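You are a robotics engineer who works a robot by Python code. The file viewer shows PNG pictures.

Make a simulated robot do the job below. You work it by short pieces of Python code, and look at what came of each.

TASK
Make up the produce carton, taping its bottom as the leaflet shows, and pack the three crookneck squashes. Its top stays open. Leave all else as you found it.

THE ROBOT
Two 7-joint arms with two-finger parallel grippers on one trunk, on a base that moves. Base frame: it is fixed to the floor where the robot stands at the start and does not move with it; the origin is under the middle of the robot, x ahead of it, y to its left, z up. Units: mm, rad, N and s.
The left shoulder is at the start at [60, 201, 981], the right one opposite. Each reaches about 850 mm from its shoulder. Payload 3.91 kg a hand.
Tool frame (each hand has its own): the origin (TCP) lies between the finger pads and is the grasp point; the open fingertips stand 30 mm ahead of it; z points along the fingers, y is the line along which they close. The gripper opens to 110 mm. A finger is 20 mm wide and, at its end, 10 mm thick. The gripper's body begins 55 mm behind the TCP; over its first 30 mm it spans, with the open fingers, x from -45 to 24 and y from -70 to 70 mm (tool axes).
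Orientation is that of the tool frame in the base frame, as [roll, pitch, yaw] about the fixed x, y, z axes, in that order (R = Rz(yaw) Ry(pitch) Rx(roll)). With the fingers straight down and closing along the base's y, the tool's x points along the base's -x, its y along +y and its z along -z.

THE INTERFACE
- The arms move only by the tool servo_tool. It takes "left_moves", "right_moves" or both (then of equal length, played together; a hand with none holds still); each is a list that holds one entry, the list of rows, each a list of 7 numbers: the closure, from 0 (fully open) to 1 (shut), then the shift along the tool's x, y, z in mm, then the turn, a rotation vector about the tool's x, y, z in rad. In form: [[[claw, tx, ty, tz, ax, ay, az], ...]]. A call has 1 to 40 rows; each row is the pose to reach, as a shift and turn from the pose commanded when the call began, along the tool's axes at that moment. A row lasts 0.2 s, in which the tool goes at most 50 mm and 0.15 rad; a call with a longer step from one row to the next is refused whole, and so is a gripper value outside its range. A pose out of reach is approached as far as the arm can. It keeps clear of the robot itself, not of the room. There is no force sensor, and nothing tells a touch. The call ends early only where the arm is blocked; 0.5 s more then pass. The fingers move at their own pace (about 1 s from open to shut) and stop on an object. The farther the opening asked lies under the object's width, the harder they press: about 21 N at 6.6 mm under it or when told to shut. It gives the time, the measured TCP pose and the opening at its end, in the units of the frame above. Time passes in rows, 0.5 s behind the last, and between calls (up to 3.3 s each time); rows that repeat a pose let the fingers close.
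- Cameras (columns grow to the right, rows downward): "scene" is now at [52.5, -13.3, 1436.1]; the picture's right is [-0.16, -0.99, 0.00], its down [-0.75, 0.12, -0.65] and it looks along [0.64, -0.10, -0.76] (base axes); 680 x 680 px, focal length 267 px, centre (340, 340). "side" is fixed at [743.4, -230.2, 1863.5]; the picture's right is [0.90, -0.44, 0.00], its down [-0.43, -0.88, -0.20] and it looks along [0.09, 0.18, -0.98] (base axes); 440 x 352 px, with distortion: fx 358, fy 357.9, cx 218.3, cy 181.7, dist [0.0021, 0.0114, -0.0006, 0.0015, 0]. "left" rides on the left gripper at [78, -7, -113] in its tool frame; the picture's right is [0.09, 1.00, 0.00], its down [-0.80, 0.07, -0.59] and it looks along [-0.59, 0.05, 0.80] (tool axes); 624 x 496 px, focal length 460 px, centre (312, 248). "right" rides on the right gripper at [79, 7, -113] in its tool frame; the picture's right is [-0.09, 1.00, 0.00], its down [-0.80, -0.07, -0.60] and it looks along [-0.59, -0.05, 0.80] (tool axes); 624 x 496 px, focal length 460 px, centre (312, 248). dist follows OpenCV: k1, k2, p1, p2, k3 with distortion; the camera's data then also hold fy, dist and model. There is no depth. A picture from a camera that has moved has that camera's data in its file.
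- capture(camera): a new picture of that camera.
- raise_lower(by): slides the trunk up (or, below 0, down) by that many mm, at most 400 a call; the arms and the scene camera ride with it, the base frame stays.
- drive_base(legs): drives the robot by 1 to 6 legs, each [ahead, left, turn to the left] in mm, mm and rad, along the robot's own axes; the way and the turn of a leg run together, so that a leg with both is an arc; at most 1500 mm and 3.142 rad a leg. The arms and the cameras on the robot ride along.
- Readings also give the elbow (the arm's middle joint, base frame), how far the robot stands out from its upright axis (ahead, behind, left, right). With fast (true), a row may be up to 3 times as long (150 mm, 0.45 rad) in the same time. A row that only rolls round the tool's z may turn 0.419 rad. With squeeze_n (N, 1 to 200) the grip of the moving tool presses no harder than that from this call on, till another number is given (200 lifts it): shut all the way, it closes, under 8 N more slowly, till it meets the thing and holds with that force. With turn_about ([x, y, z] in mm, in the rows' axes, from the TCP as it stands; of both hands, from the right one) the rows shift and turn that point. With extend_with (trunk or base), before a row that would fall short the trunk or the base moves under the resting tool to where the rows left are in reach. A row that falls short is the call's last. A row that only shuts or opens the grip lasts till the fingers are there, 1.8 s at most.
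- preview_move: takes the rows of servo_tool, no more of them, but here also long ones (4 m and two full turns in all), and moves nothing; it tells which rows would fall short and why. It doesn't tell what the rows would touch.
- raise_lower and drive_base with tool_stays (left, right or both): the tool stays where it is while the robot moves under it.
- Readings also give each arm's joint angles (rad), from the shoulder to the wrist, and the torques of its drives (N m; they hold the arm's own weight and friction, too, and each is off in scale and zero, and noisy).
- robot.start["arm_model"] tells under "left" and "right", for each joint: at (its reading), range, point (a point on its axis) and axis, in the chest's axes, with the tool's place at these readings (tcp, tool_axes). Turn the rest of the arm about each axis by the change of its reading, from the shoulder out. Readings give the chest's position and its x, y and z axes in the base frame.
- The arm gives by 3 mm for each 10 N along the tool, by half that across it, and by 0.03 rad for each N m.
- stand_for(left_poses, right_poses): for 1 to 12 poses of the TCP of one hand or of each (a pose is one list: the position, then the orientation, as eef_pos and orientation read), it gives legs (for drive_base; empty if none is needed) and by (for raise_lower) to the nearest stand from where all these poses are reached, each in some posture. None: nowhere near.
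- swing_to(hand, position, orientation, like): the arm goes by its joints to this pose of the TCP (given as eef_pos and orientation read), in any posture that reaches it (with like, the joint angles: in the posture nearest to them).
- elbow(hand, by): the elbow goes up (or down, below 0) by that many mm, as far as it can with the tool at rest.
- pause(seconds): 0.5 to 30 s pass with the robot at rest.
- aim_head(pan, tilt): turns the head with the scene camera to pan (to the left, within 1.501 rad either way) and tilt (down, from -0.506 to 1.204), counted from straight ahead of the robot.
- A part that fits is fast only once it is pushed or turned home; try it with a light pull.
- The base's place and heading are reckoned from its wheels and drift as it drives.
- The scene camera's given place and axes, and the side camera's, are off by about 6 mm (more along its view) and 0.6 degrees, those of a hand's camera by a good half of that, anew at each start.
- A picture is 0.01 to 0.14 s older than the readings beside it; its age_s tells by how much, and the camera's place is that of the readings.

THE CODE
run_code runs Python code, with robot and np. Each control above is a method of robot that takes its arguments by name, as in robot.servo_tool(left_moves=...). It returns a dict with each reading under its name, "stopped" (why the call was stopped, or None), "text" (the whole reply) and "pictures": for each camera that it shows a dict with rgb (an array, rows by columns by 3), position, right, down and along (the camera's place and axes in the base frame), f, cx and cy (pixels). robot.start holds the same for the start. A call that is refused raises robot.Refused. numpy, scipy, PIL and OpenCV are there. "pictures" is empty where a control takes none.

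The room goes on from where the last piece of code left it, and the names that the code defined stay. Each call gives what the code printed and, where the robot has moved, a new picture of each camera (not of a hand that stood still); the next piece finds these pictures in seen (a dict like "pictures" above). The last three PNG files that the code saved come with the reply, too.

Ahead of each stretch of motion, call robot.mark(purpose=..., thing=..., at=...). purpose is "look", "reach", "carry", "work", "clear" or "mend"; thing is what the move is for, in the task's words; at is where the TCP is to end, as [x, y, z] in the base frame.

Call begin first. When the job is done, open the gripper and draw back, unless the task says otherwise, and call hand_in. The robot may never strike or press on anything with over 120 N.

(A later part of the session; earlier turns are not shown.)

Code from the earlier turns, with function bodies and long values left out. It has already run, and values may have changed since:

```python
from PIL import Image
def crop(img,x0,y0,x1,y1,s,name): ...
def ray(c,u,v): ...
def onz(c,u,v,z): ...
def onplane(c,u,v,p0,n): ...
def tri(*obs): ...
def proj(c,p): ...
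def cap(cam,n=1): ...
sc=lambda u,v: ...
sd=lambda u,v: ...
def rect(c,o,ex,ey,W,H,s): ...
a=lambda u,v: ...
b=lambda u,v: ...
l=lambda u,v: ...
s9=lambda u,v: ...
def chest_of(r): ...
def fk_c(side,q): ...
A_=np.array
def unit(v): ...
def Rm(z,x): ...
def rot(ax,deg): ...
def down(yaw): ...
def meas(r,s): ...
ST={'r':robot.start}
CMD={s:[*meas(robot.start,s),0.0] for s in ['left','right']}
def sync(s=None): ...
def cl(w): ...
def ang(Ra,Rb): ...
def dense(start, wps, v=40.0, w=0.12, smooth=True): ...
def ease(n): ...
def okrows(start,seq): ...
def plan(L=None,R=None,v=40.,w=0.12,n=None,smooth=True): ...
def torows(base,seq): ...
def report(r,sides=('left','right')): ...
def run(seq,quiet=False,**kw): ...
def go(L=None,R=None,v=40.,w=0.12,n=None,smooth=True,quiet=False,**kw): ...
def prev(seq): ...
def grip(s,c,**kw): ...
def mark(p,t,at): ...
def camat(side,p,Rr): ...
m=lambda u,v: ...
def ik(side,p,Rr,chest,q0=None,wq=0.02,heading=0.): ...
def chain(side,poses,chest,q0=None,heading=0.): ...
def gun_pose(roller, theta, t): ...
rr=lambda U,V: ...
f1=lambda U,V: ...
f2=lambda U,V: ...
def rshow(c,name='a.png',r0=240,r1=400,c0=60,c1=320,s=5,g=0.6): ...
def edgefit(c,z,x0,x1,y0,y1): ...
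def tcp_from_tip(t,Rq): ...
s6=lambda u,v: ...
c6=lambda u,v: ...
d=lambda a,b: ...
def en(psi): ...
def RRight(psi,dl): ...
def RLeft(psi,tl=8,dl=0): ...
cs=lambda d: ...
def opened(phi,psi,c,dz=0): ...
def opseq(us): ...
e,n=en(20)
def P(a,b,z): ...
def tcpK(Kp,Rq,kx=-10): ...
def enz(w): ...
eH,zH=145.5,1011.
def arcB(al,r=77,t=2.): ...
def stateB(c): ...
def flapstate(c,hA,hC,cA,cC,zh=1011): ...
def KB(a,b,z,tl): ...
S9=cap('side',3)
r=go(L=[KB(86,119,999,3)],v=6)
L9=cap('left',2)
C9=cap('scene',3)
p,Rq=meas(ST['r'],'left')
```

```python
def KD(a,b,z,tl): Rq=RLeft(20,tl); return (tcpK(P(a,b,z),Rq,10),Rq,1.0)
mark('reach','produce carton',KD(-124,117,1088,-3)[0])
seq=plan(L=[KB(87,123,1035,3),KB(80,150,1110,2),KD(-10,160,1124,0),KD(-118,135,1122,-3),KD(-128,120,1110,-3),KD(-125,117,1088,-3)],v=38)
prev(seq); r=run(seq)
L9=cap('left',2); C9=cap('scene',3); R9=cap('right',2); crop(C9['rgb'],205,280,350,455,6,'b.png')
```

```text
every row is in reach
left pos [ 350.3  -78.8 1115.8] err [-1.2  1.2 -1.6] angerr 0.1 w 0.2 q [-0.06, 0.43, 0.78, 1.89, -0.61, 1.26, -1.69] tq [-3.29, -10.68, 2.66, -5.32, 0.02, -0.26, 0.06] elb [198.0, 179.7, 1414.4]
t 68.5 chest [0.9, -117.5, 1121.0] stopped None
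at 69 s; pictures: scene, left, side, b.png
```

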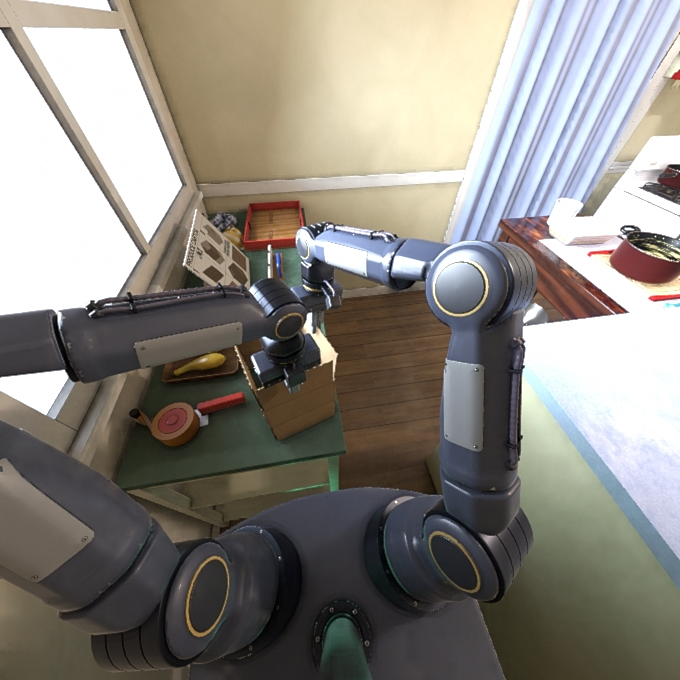

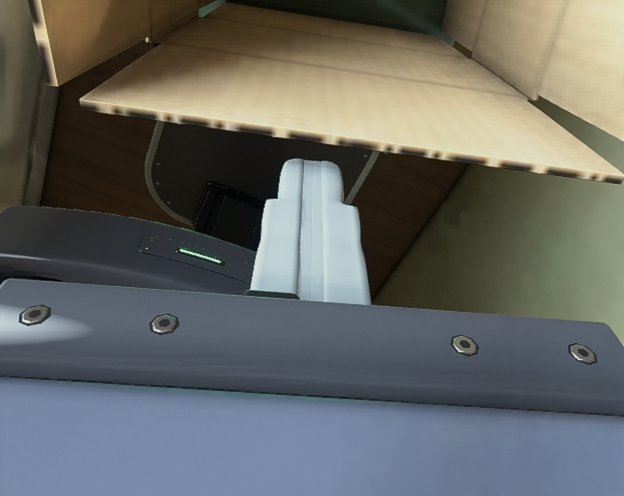

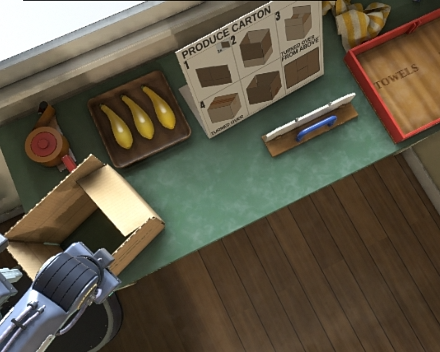

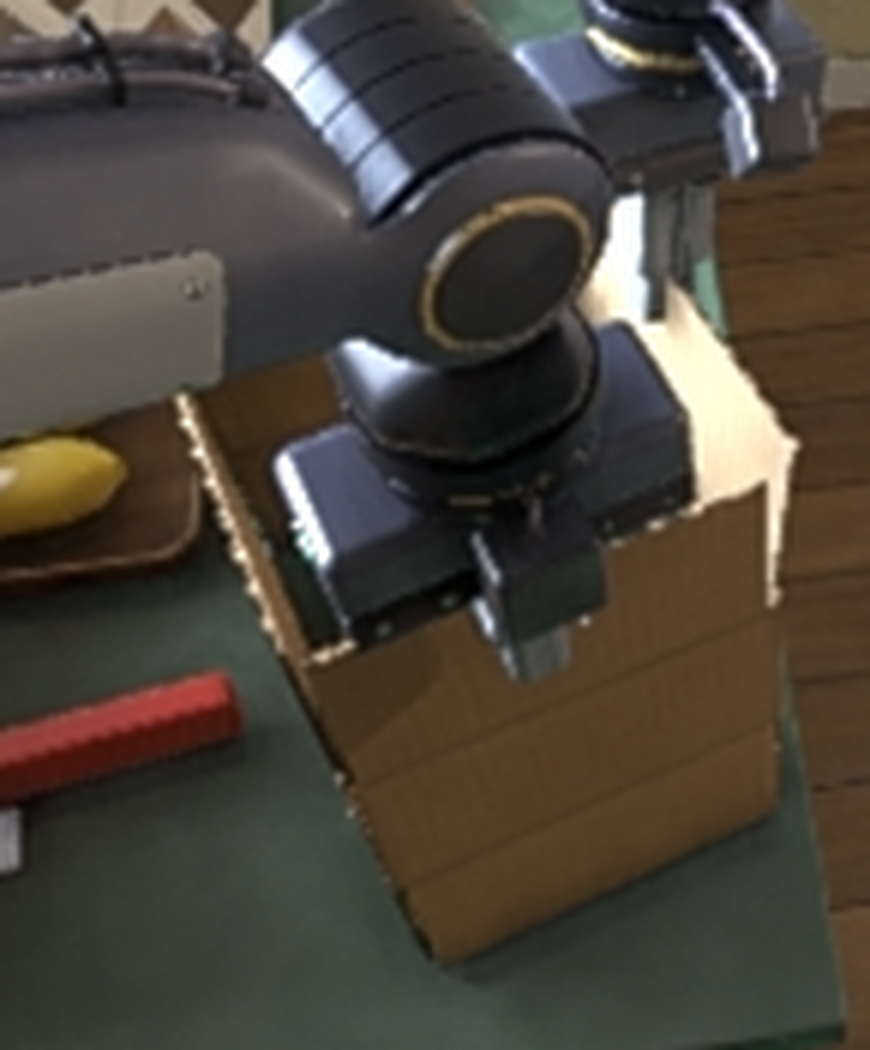

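```python
S9=cap('side',4)
for nm,u,v,z in [('D corner A side',81,103,1101),('D edge',620,179,1101),('A corner',53,85,1105),('hinge A side',162,44,1011),('hinge C side',528,101,1011)]:
    print(nm,enz(onz(L9,u,v,z)))
Image.fromarray(R9['rgb']).save('c.png')
crop(S9['rgb'],0,140,180,300,6,'a.png')
```

```text
D corner A side [-108.6  186.8 1101. ]
D edge [-117.6   22.7 1101. ]
A corner [-103.   191.6 1105. ]
hinge A side [-108.   187.9 1011. ]
hinge C side [-117.9   15.7 1011. ]
at 69 s; pictures: c.png, a.png
```

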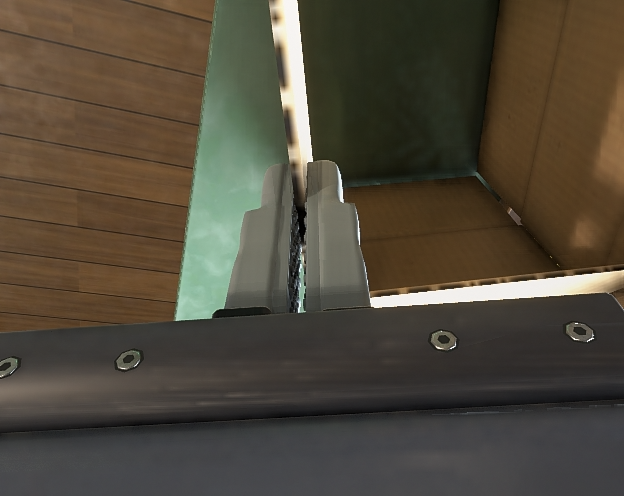

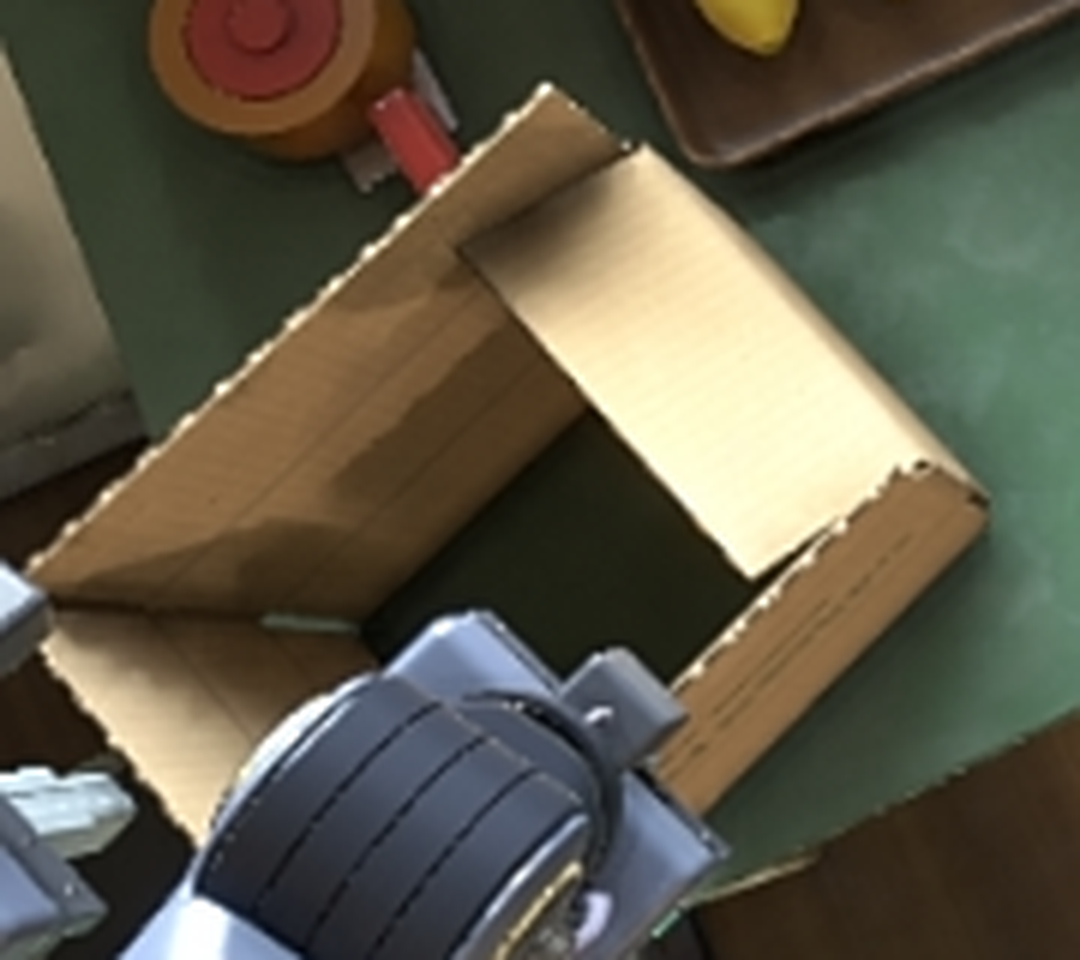

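```python
w=[onplane(R9,u,v,P(144+3-x,0,0),e) for u,v in [(500,281)] for x in (75,80,85,88)]; print('B edge',[enz(x) for x in w])
def arcD(al,r=74,t=2.):
    a_=np.radians(al); u=min(al/90,1); eD=-113.5-5*np.clip((al-45)/35,0,1)
    return KD(eD+r*np.sin(a_)-t*np.cos(a_),117,zH+r*np.cos(a_)+t*np.sin(a_)-2*u,-3-1*u)
mark('work','produce carton',arcD(96)[0])
r=go(L=[arcD(a_) for a_ in (0,15,30,45,60,75,88,97)],v=18); report(r,['right'])
L9=cap('left',2); C9=cap('scene',3); S9=cap('side',3); crop(S9['rgb'],0,140,180,300,6,'a.png')
```

```text
B edge [array([  72. ,   89.2, 1062.1]), array([  67. ,   86. , 1067.4]), array([  62. ,   82.8, 1072.7]), array([  59. ,   80.9, 1075.8])]
left pos [ 427.   -50.4 1034.9] err [0.7 2.3 3.7] angerr 0.4 w 0.2 q [0.01, 0.63, 0.62, 1.83, -0.82, 1.1, -1.76] tq [-4.26, -8.22, 2.07, -2.12, 0.33, -1.36, 0.17] elb [258.7, 177.9, 1375.8]
t 70.8 chest [1.2, -117.3, 1120.9] stopped None
right pos [ 521.5 -144.6 1106.9] err [ 1.7 -1.4  4.9] angerr 1.0 w 2.6 q [-0.41, 0.73, 0.03, 1.25, -0.25, 1.3, 0.18] tq [-5.59, -9.53, 4.14, -1.91, 1.21, 0.46, -0.44] elb [267.5, -320.0, 1386.2]
t 70.8 chest [1.2, -117.3, 1120.9] stopped None
at 71 s; pictures: scene, left, side, a.png
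```

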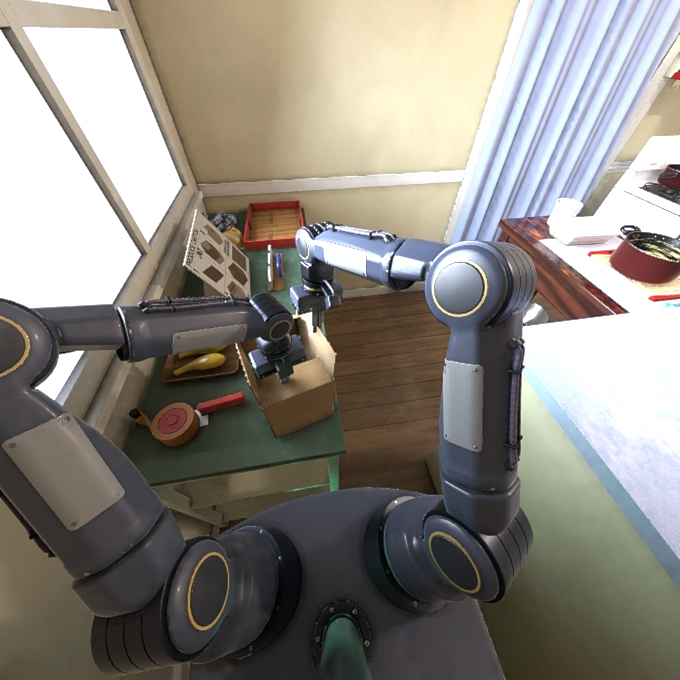

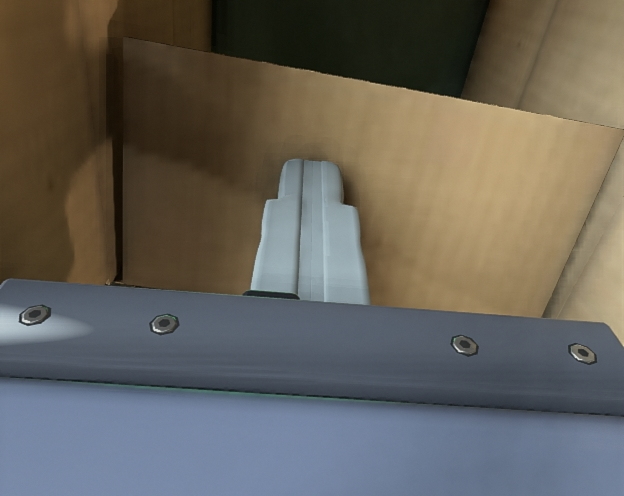

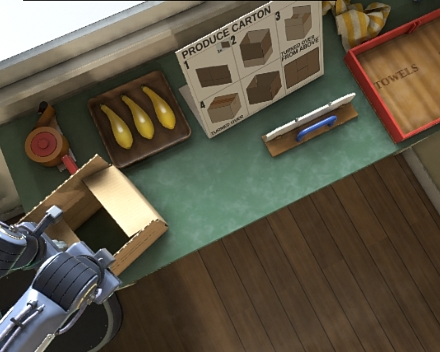

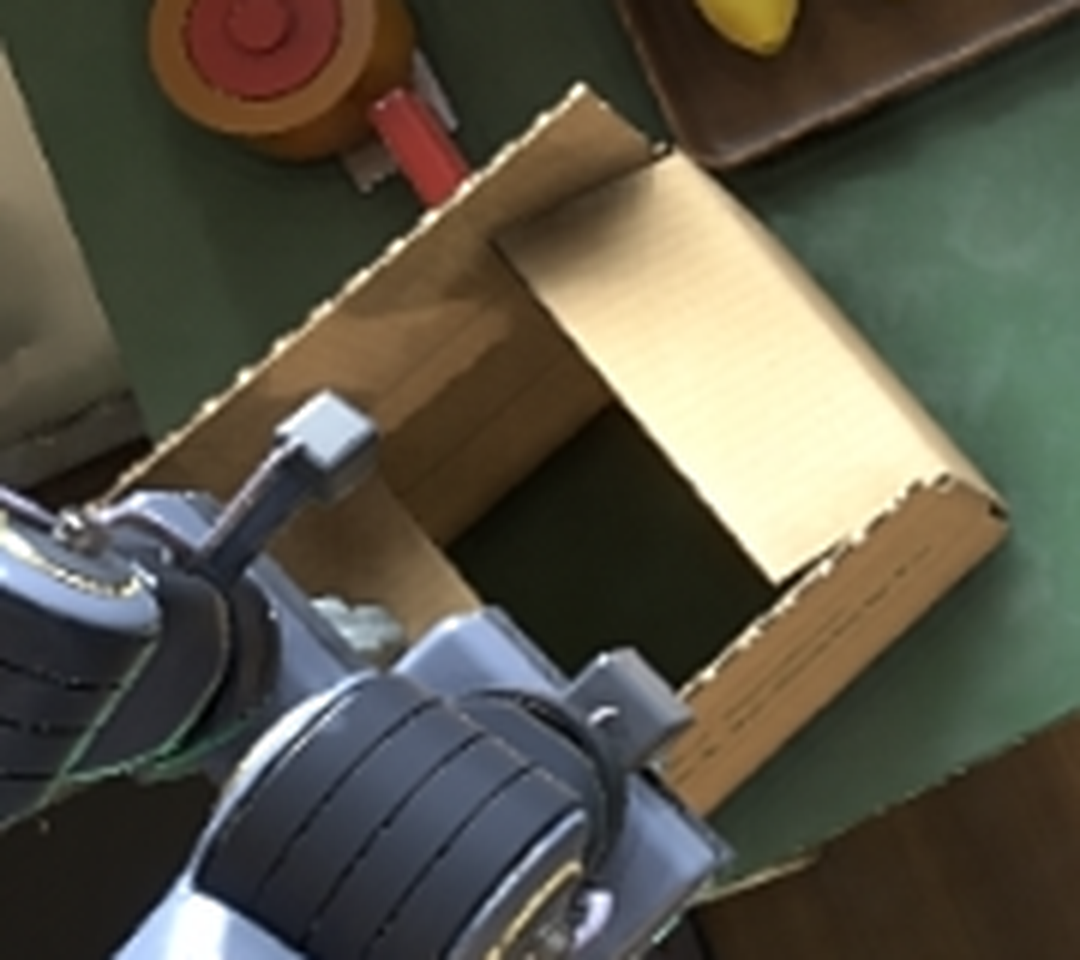

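```python
def tiltn(Rq,deg): return rot(e,-deg)@Rq   # wrist toward +n for deg>0
print((tiltn(down(-70),10))[:,2]@n,(down(-70))[:,0]@n)
RD=tiltn(down(-70),10)
def tipL(a,b,z,Rq,c): return (P(a,b,z)-Rq[:,2]*30,Rq,c)
mark('reach','produce carton',tipL(16,135,1082,RD,0)[0])
r0=CMD['right'][0].copy(); r0[2]=1105
seq=plan(L=[tipL(-60,124,1060,RLeft(20,-3),1.0),tipL(-45,148,1108,tiltn(down(-140),7),1.0),tipL(-5,150,1112,tiltn(down(-100),10),0.55),tipL(16,138,1100,RD,0.0),tipL(16,135,1084,RD,0.0)],R=[(r0,None)],v=38,w=0.135)
prev(seq); r=run(seq)
L9=cap('left',2); C9=cap('scene',3); S9=cap('side',3); R9=cap('right',2); crop(S9['rgb'],0,140,180,300,6,'a.png'); crop(C9['rgb'],205,280,350,455,6,'b.png')
```

```text
-0.1736481776669303 0.9999999999999999
every row is in reach
left pos [ 486.8   -3.6 1113.5] err [-0.1  2.4 -0. ] angerr 0.2 w 109.8 q [0.04, 0.49, 0.44, 1.57, -0.43, 1.17, -0.7] tq [-4.15, -13.83, 2.87, -5.59, 0.24, -0.34, 0.03] elb [218.5, 193.0, 1397.1]
right pos [ 520.8 -141.9 1107.8] err [1.  1.3 2.8] angerr 0.2 w 2.6 q [-0.41, 0.73, 0.04, 1.25, -0.24, 1.3, 0.17] tq [-4.66, -13.0, 2.4, -4.24, 0.13, 0.22, -0.11] elb [264.8, -321.0, 1390.3]
t 74.5 chest [0.9, -116.2, 1120.8] stopped None
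at 74 s; pictures: scene, left, side, a.png, b.png
```

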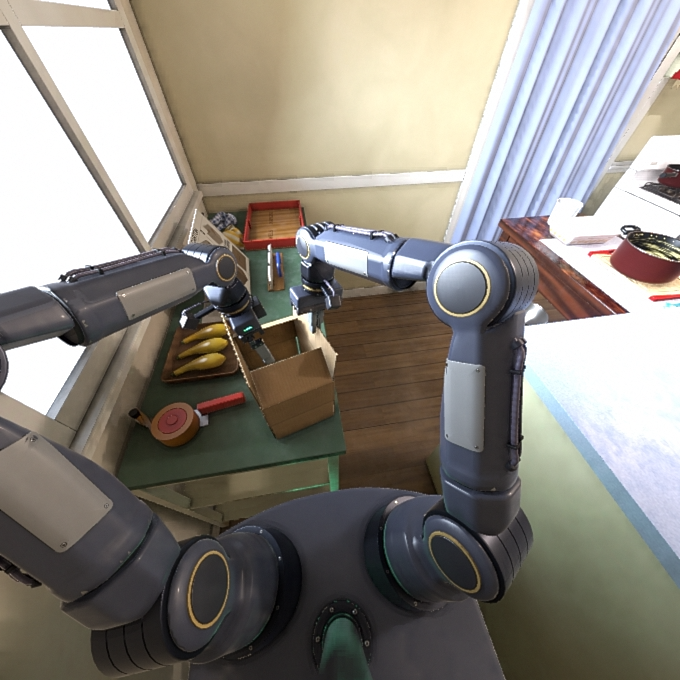

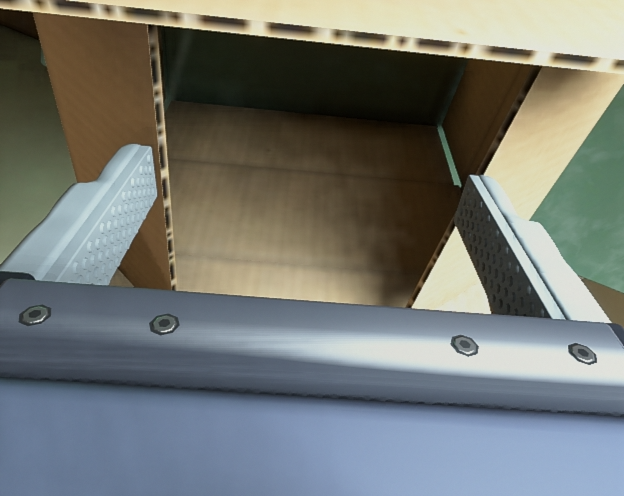

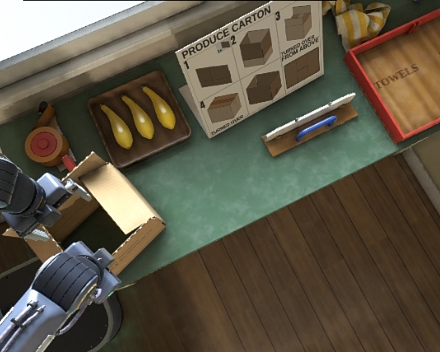

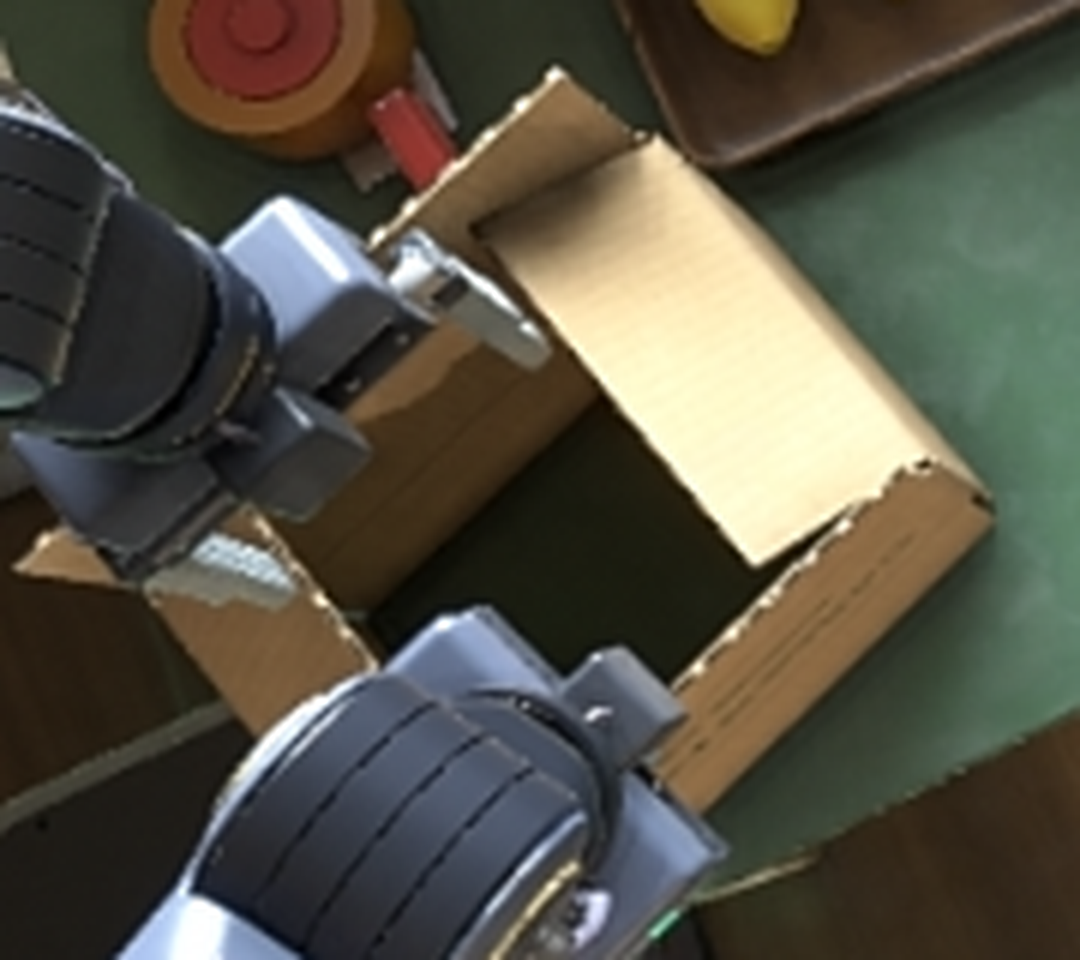

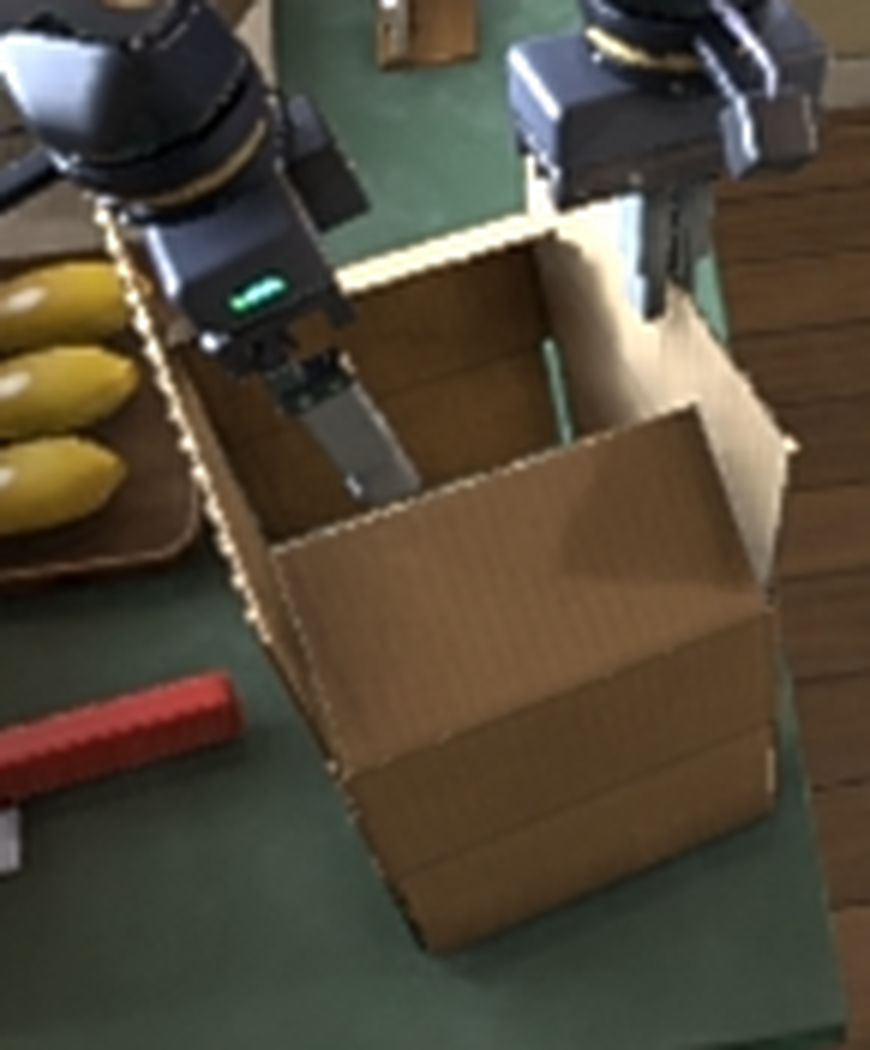

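```python
s6=lambda u,v:(S9,u/6,140+v/6); c6=lambda u,v:(C9,205+u/6,280+v/6)
for nm,a1,a2 in [('B corner C',(757,568),(552,235)),('D hinge A',(145,592),(345,775)),('A near corner',(15,570),(258,632)),('A far corner',(558,68),(102,205)),('C far corner',(895,468),(530,160))]:
    w,er=tri(s6(*a1),c6(*a2)); print(nm,enz(w),er)
def line_tri(c1,p1,p2,c2,qs):
    o,d1=ray(c1,*p1); _,d2=ray(c1,*p2); nn=np.cross(d1,d2)
    return [enz(onplane(c2,*q,o,nn)) for q in qs]
print('D edge',line_tri(C9,(205+275/6,280+552/6),(205+697/6,280+405/6),L9,[(153,40),(165,200),(172,285)]))
print('B edge',line_tri(S9,(478/6,140+232/6),(757/6,140+568/6),L9,[(538,70),(480,175),(412,305)]))
print('B edge',line_tri(C9,(205+340/6,280+290/6),(205+552/6,280+235/6),L9,[(538,70),(480,175),(412,305)]))
p,Rq=meas(ST['r'],'left'); print('tips',enz(p+Rq@A_([0,55,30])),enz(p+Rq@A_([0,-55,30])))
```

```text
B corner C [  71.5   21.2 1064.4] [1.8, 1.8]
D hinge A [-108.1  192.7 1017.5] [2.1, 2.1]
A near corner [-101.3  195.  1112.1] [1.5, 1.5]
A far corner [ 149.2  196.2 1100.2] [2.2, 2.2]
C far corner [ 131.2   10.5 1058. ] [0.5, 0.5]
D edge [array([ -36.3,  176.6, 1065.9]), array([ -42. ,  111.5, 1066.6]), array([ -46.6,   55.8, 1067. ])]
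B edge [array([  83.8,  179.7, 1069.5]), array([  80.4,  137.7, 1068.5]), array([  74.3,   55.2, 1069.1])]
B edge [array([  76.8,  185.5, 1083. ]), array([  75.5,  145. , 1078.6]), array([  76.6,   48.5, 1064. ])]
tips [  71.6  137.1 1083.8] [ -38.4  137.5 1084.1]
at 74 s; pictures: none, as the robot has not moved
```

```python
def two(T1,T2,b=136):
    m=(A_(T1)+A_(T2))/2; roll=np.degrees(np.arctan2(T2[1]-T1[1],T2[0]-T1[0]))
    Rq=rot(n,-roll)@RD
    return (P(m[0],b,m[1])-Rq[:,2]*30,Rq,0.0)
w_=two((-40,1068),(68,1088)); print(enz(w_[0]+w_[1]@A_([0,-55,30])),enz(w_[0]+w_[1]@A_([0,55,30])))
mark('work','produce carton',two((-40.5,1009),(69.5,1009))[0])
r0=CMD['right'][0].copy(); r0[2]=1103
r=go(L=[two((-40,1068),(68,1088)),two((-29,1049),(79,1069)),two((-33.5,1038),(76.5,1045)),two((-37,1022),(73,1023)),two((-40.5,1009),(69.5,1009))],R=[(r0,None),(r0,None)],v=12,w=0.08)
L9=cap('left',2); C9=cap('scene',3); S9=cap('side',3); R9=cap('right',2); crop(S9['rgb'],0,140,180,300,6,'a.png'); crop(C9['rgb'],205,280,350,455,6,'b.png')
```

```text
[ -40.1  136.  1068. ] [  68.1  136.  1088. ]
left pos [ 483.1   -6.3 1049.8] err [-2.  -0.8 11.3] angerr 1.5 w 106.4 q [0.06, 0.57, 0.41, 1.68, -0.5, 0.98, -0.68] tq [1.06, -2.95, -4.48, -0.19, -0.85, -0.74, 0.79] elb [241.0, 192.3, 1386.6]
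right pos [ 522.  -143.5 1107.3] err [ 2.2 -0.3  4.3] angerr 1.0 w 2.8 q [-0.4, 0.73, 0.03, 1.25, -0.24, 1.3, 0.18] tq [-5.32, -10.27, 2.96, -0.82, 0.57, 1.56, -0.42] elb [267.5, -319.4, 1386.4]
t 77.0 chest [0.2, -117.8, 1119.7] stopped None
at 77 s; pictures: scene, left, side, a.png, b.png
```

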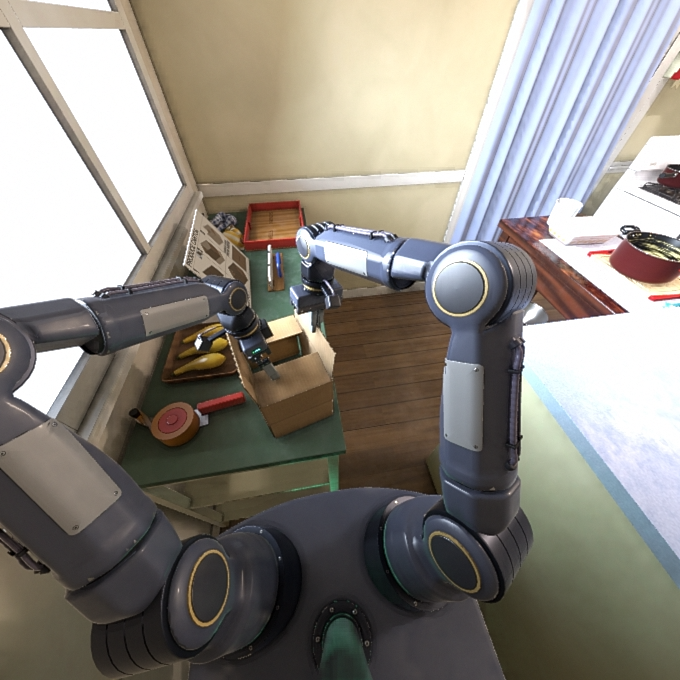

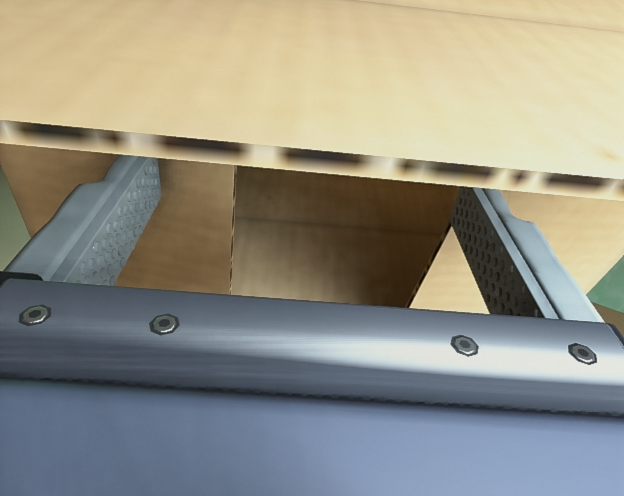

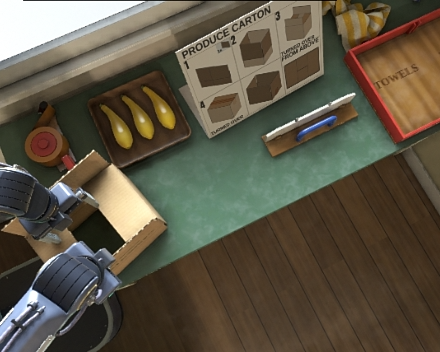

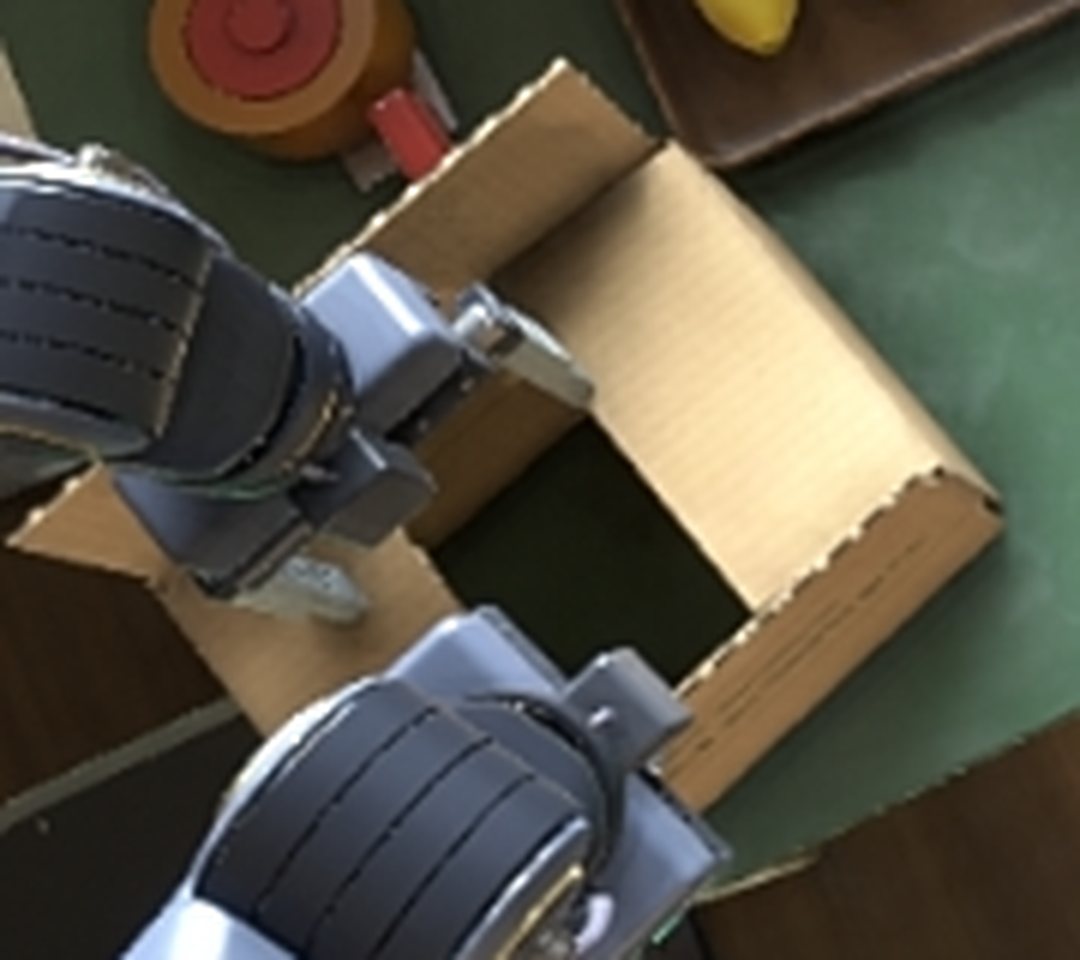

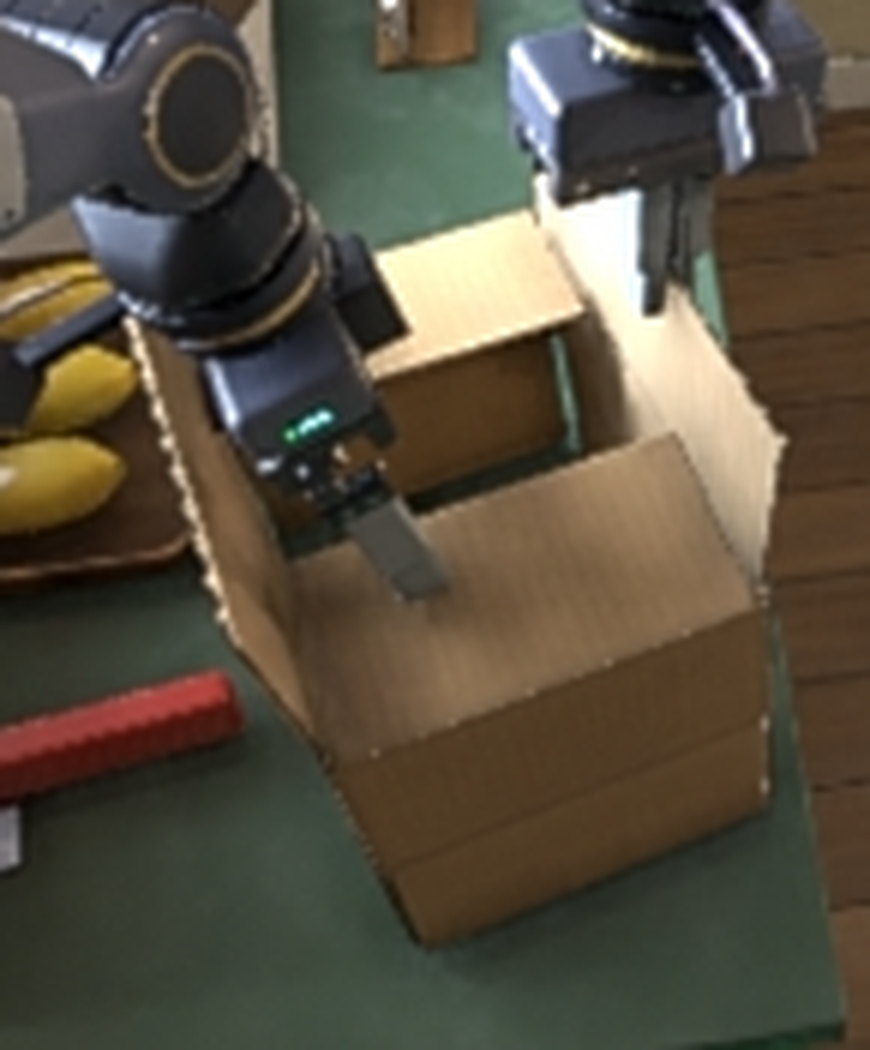

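```python
crop(S9['rgb'],60,140,180,260,9,'a.png')
for nm,u,v,z in [('hinge AB',668,143,1011),('B edge A end',492,275,1023),('B edge C end',750,610,1023),('B edge',592,410,1023),('A far top',563,60,1103),('A near top',8,543,1103),('C far top',915,475,1105),('hinge AD',148,582,1014),('bottom BC',1002,515,822)]:
    print(nm,enz(onz(S9,u/6,140+v/6,z+5)))
for nm,u,v,z in [('D hinge A',340,765,1011),('D hinge C',757,603,1011),('D corner C',672,433,1023),('B corner C',583,313,1023),('B hinge C',535,210,1011),('bottom D A',428,947,824),('bottom D C',768,803,824)]:
    print(nm,enz(onz(C9,205+u/6,280+v/6,z+3)))
print('D edge',[enz(onz(L9,u,v,1023)) for u,v in [(235,170),(231,290)]],'B edge',[enz(onz(L9,u,v,1023)) for u,v in [(453,225),(410,305)]])
print('A edge',[enz(onz(L9,u,v,1103)) for u,v in [(10,130),(610,188)]])
p,Rq=meas(ST['r'],'left'); print('tips',enz(p+Rq@A_([0,53.2,30])),enz(p+Rq@A_([0,-53.2,30])))
```

```text
hinge AB [ 156.3  182.  1016. ]
B edge A end [  71.5  187.6 1028. ]
B edge C end [  53.1   17.9 1028. ]
B edge [  62.9  119.  1028. ]
A far top [ 153.4  195.8 1108. ]
A near top [ -98.9  204.4 1108. ]
C far top [ 137.8   -6.8 1110. ]
hinge AD [-103.7  196.3 1019. ]
bottom BC [137.5   6.1 827. ]
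D hinge A [-103.4  191.4 1014. ]
D hinge C [-117.    18.9 1014. ]
D corner C [ -29.   14. 1026.]
B corner C [  55.3   19.1 1026. ]
B hinge C [ 142.7    8.2 1014. ]
bottom D A [-102.3  191.2  827. ]
bottom D C [-116.5   17.6  827. ]
D edge [array([ -14.2,  140.6, 1023. ]), array([ -19.7,   75.2, 1023. ])] B edge [array([  65.8,  120.6, 1023. ]), array([  60.6,   70. , 1023. ])]
A edge [array([ -25.8,  205.7, 1103. ]), array([  45.3,  202.3, 1103. ])]
tips [  65.7  134.6 1020.9] [ -40.6  137.1 1019.7]
at 77 s; pictures: a.png
```

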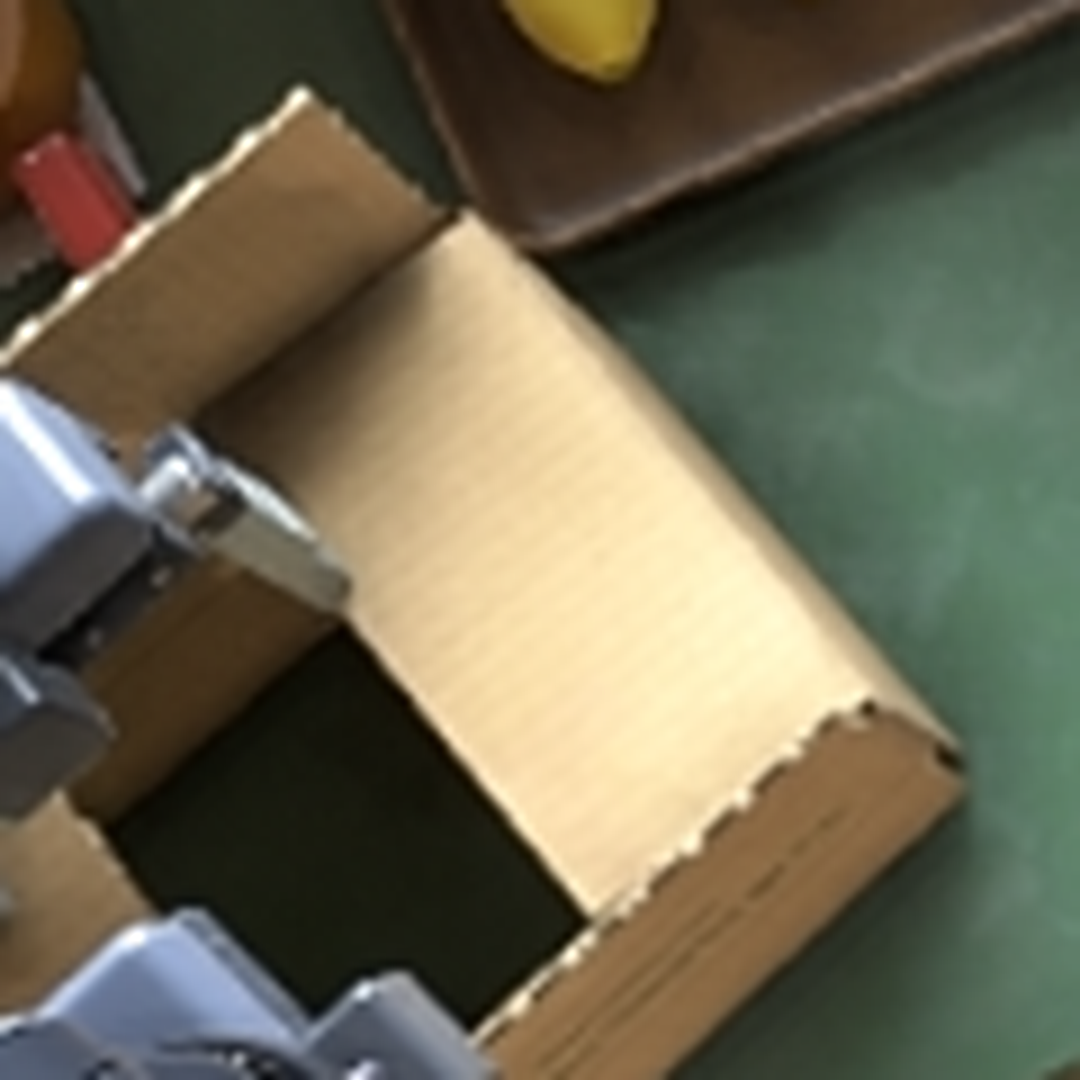

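```python
r=go(L=[two((-38.5,1019),(71.5,1019))],v=6); report(r,['right'])
L9=cap('left',2); C9=cap('scene',3); S9=cap('side',3); R9=cap('right',2); crop(S9['rgb'],0,140,180,300,6,'a.png'); crop(C9['rgb'],205,280,350,455,6,'b.png')
p,Rq=meas(ST['r'],'left'); w2=r['left_gripper_width']/2; print('tips',enz(p+Rq@A_([0,w2,30])),enz(p+Rq@A_([0,-w2,30])))
```

```text
left pos [ 483.6   -6.9 1051.6] err [-3.4 -2.   3.1] angerr 0.9 w 106.8 q [0.05, 0.56, 0.41, 1.68, -0.5, 0.99, -0.67] tq [-0.27, -10.58, -1.92, -7.23, -1.53, -1.47, 0.37] elb [240.2, 192.8, 1386.0]
t 77.9 chest [0.6, -117.9, 1119.3] stopped None
right pos [ 520.8 -142.7 1107. ] err [1.  0.5 4. ] angerr 1.0 w 2.8 q [-0.41, 0.73, 0.03, 1.25, -0.24, 1.3, 0.18] tq [-4.79, -11.22, 2.37, -0.79, 0.31, 1.63, -0.37] elb [267.5, -319.4, 1386.4]
t 77.9 chest [0.6, -117.9, 1119.3] stopped None
tips [  66.   134.5 1022.2] [ -40.8  136.1 1021.9]
at 78 s; pictures: scene, side, a.png, b.png
```

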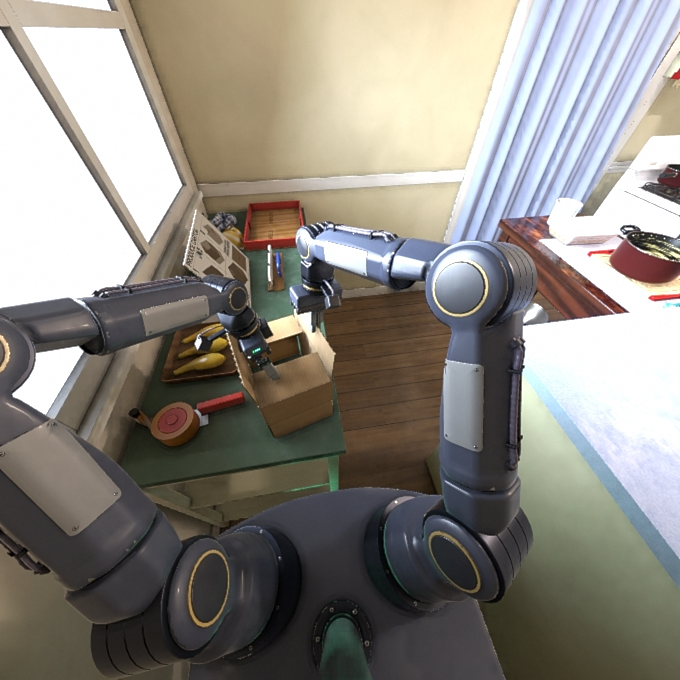

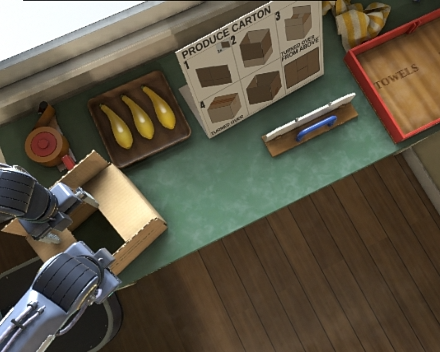

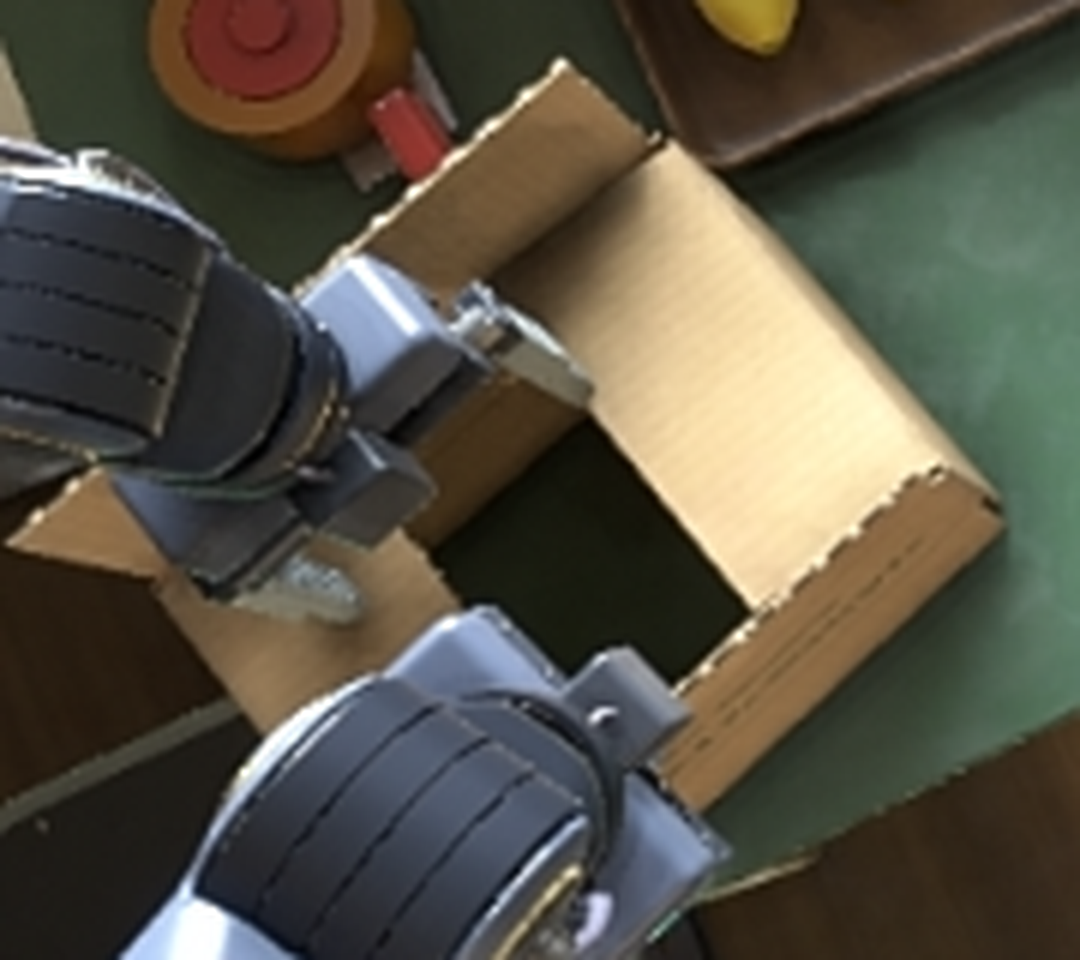

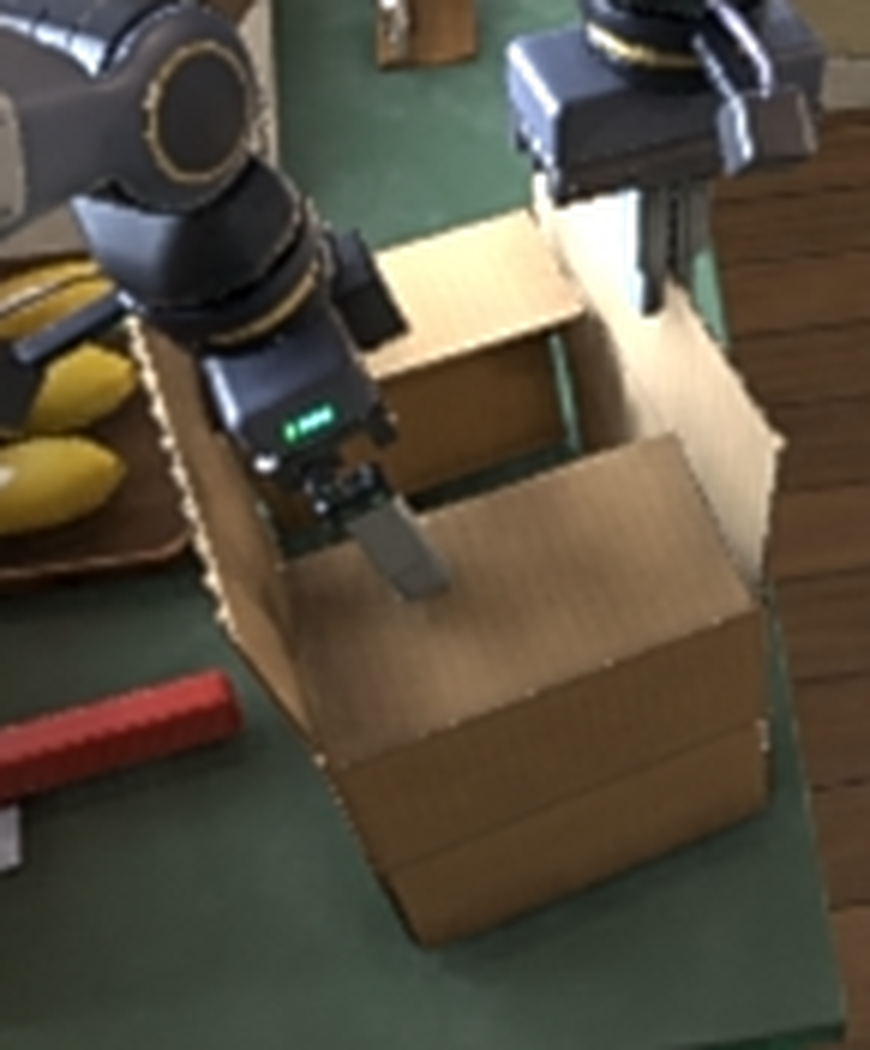

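```python
r=go(L=[two((-41.5,1016),(68.3,1019)),two((-41.5,1007),(68.,1018))],v=6,w=0.04); report(r,['right'])
L9=cap('left',2); C9=cap('scene',3); S9=cap('side',3); R9=cap('right',2); crop(S9['rgb'],0,140,180,300,6,'a.png'); crop(C9['rgb'],205,280,350,455,6,'b.png')
p,Rq=meas(ST['r'],'left'); w2=r['left_gripper_width']/2; print('tips',enz(p+Rq@A_([0,w2,30])),enz(p+Rq@A_([0,-w2,30])))
```

```text
left pos [ 480.8   -6.  1045. ] err [-0.4  1.   3.1] angerr 1.0 w 107.8 q [0.02, 0.53, 0.38, 1.75, -0.56, 0.89, -0.6] tq [-3.41, -9.71, 0.58, -3.02, -0.24, -0.82, 0.2] elb [229.9, 187.7, 1392.4]
t 79.2 chest [1.7, -116.1, 1121.2] stopped None
right pos [ 520.3 -142.8 1107. ] err [0.5 0.4 4. ] angerr 1.1 w 2.9 q [-0.41, 0.73, 0.03, 1.26, -0.24, 1.29, 0.19] tq [-5.04, -10.68, 2.82, -2.04, 0.29, 0.96, -0.48] elb [267.9, -320.9, 1387.2]
t 79.2 chest [1.7, -116.1, 1121.2] stopped None
tips [  66.4  136.5 1020.1] [ -41.   137.5 1011. ]
at 79 s; pictures: scene, left, side, a.png, b.png
```

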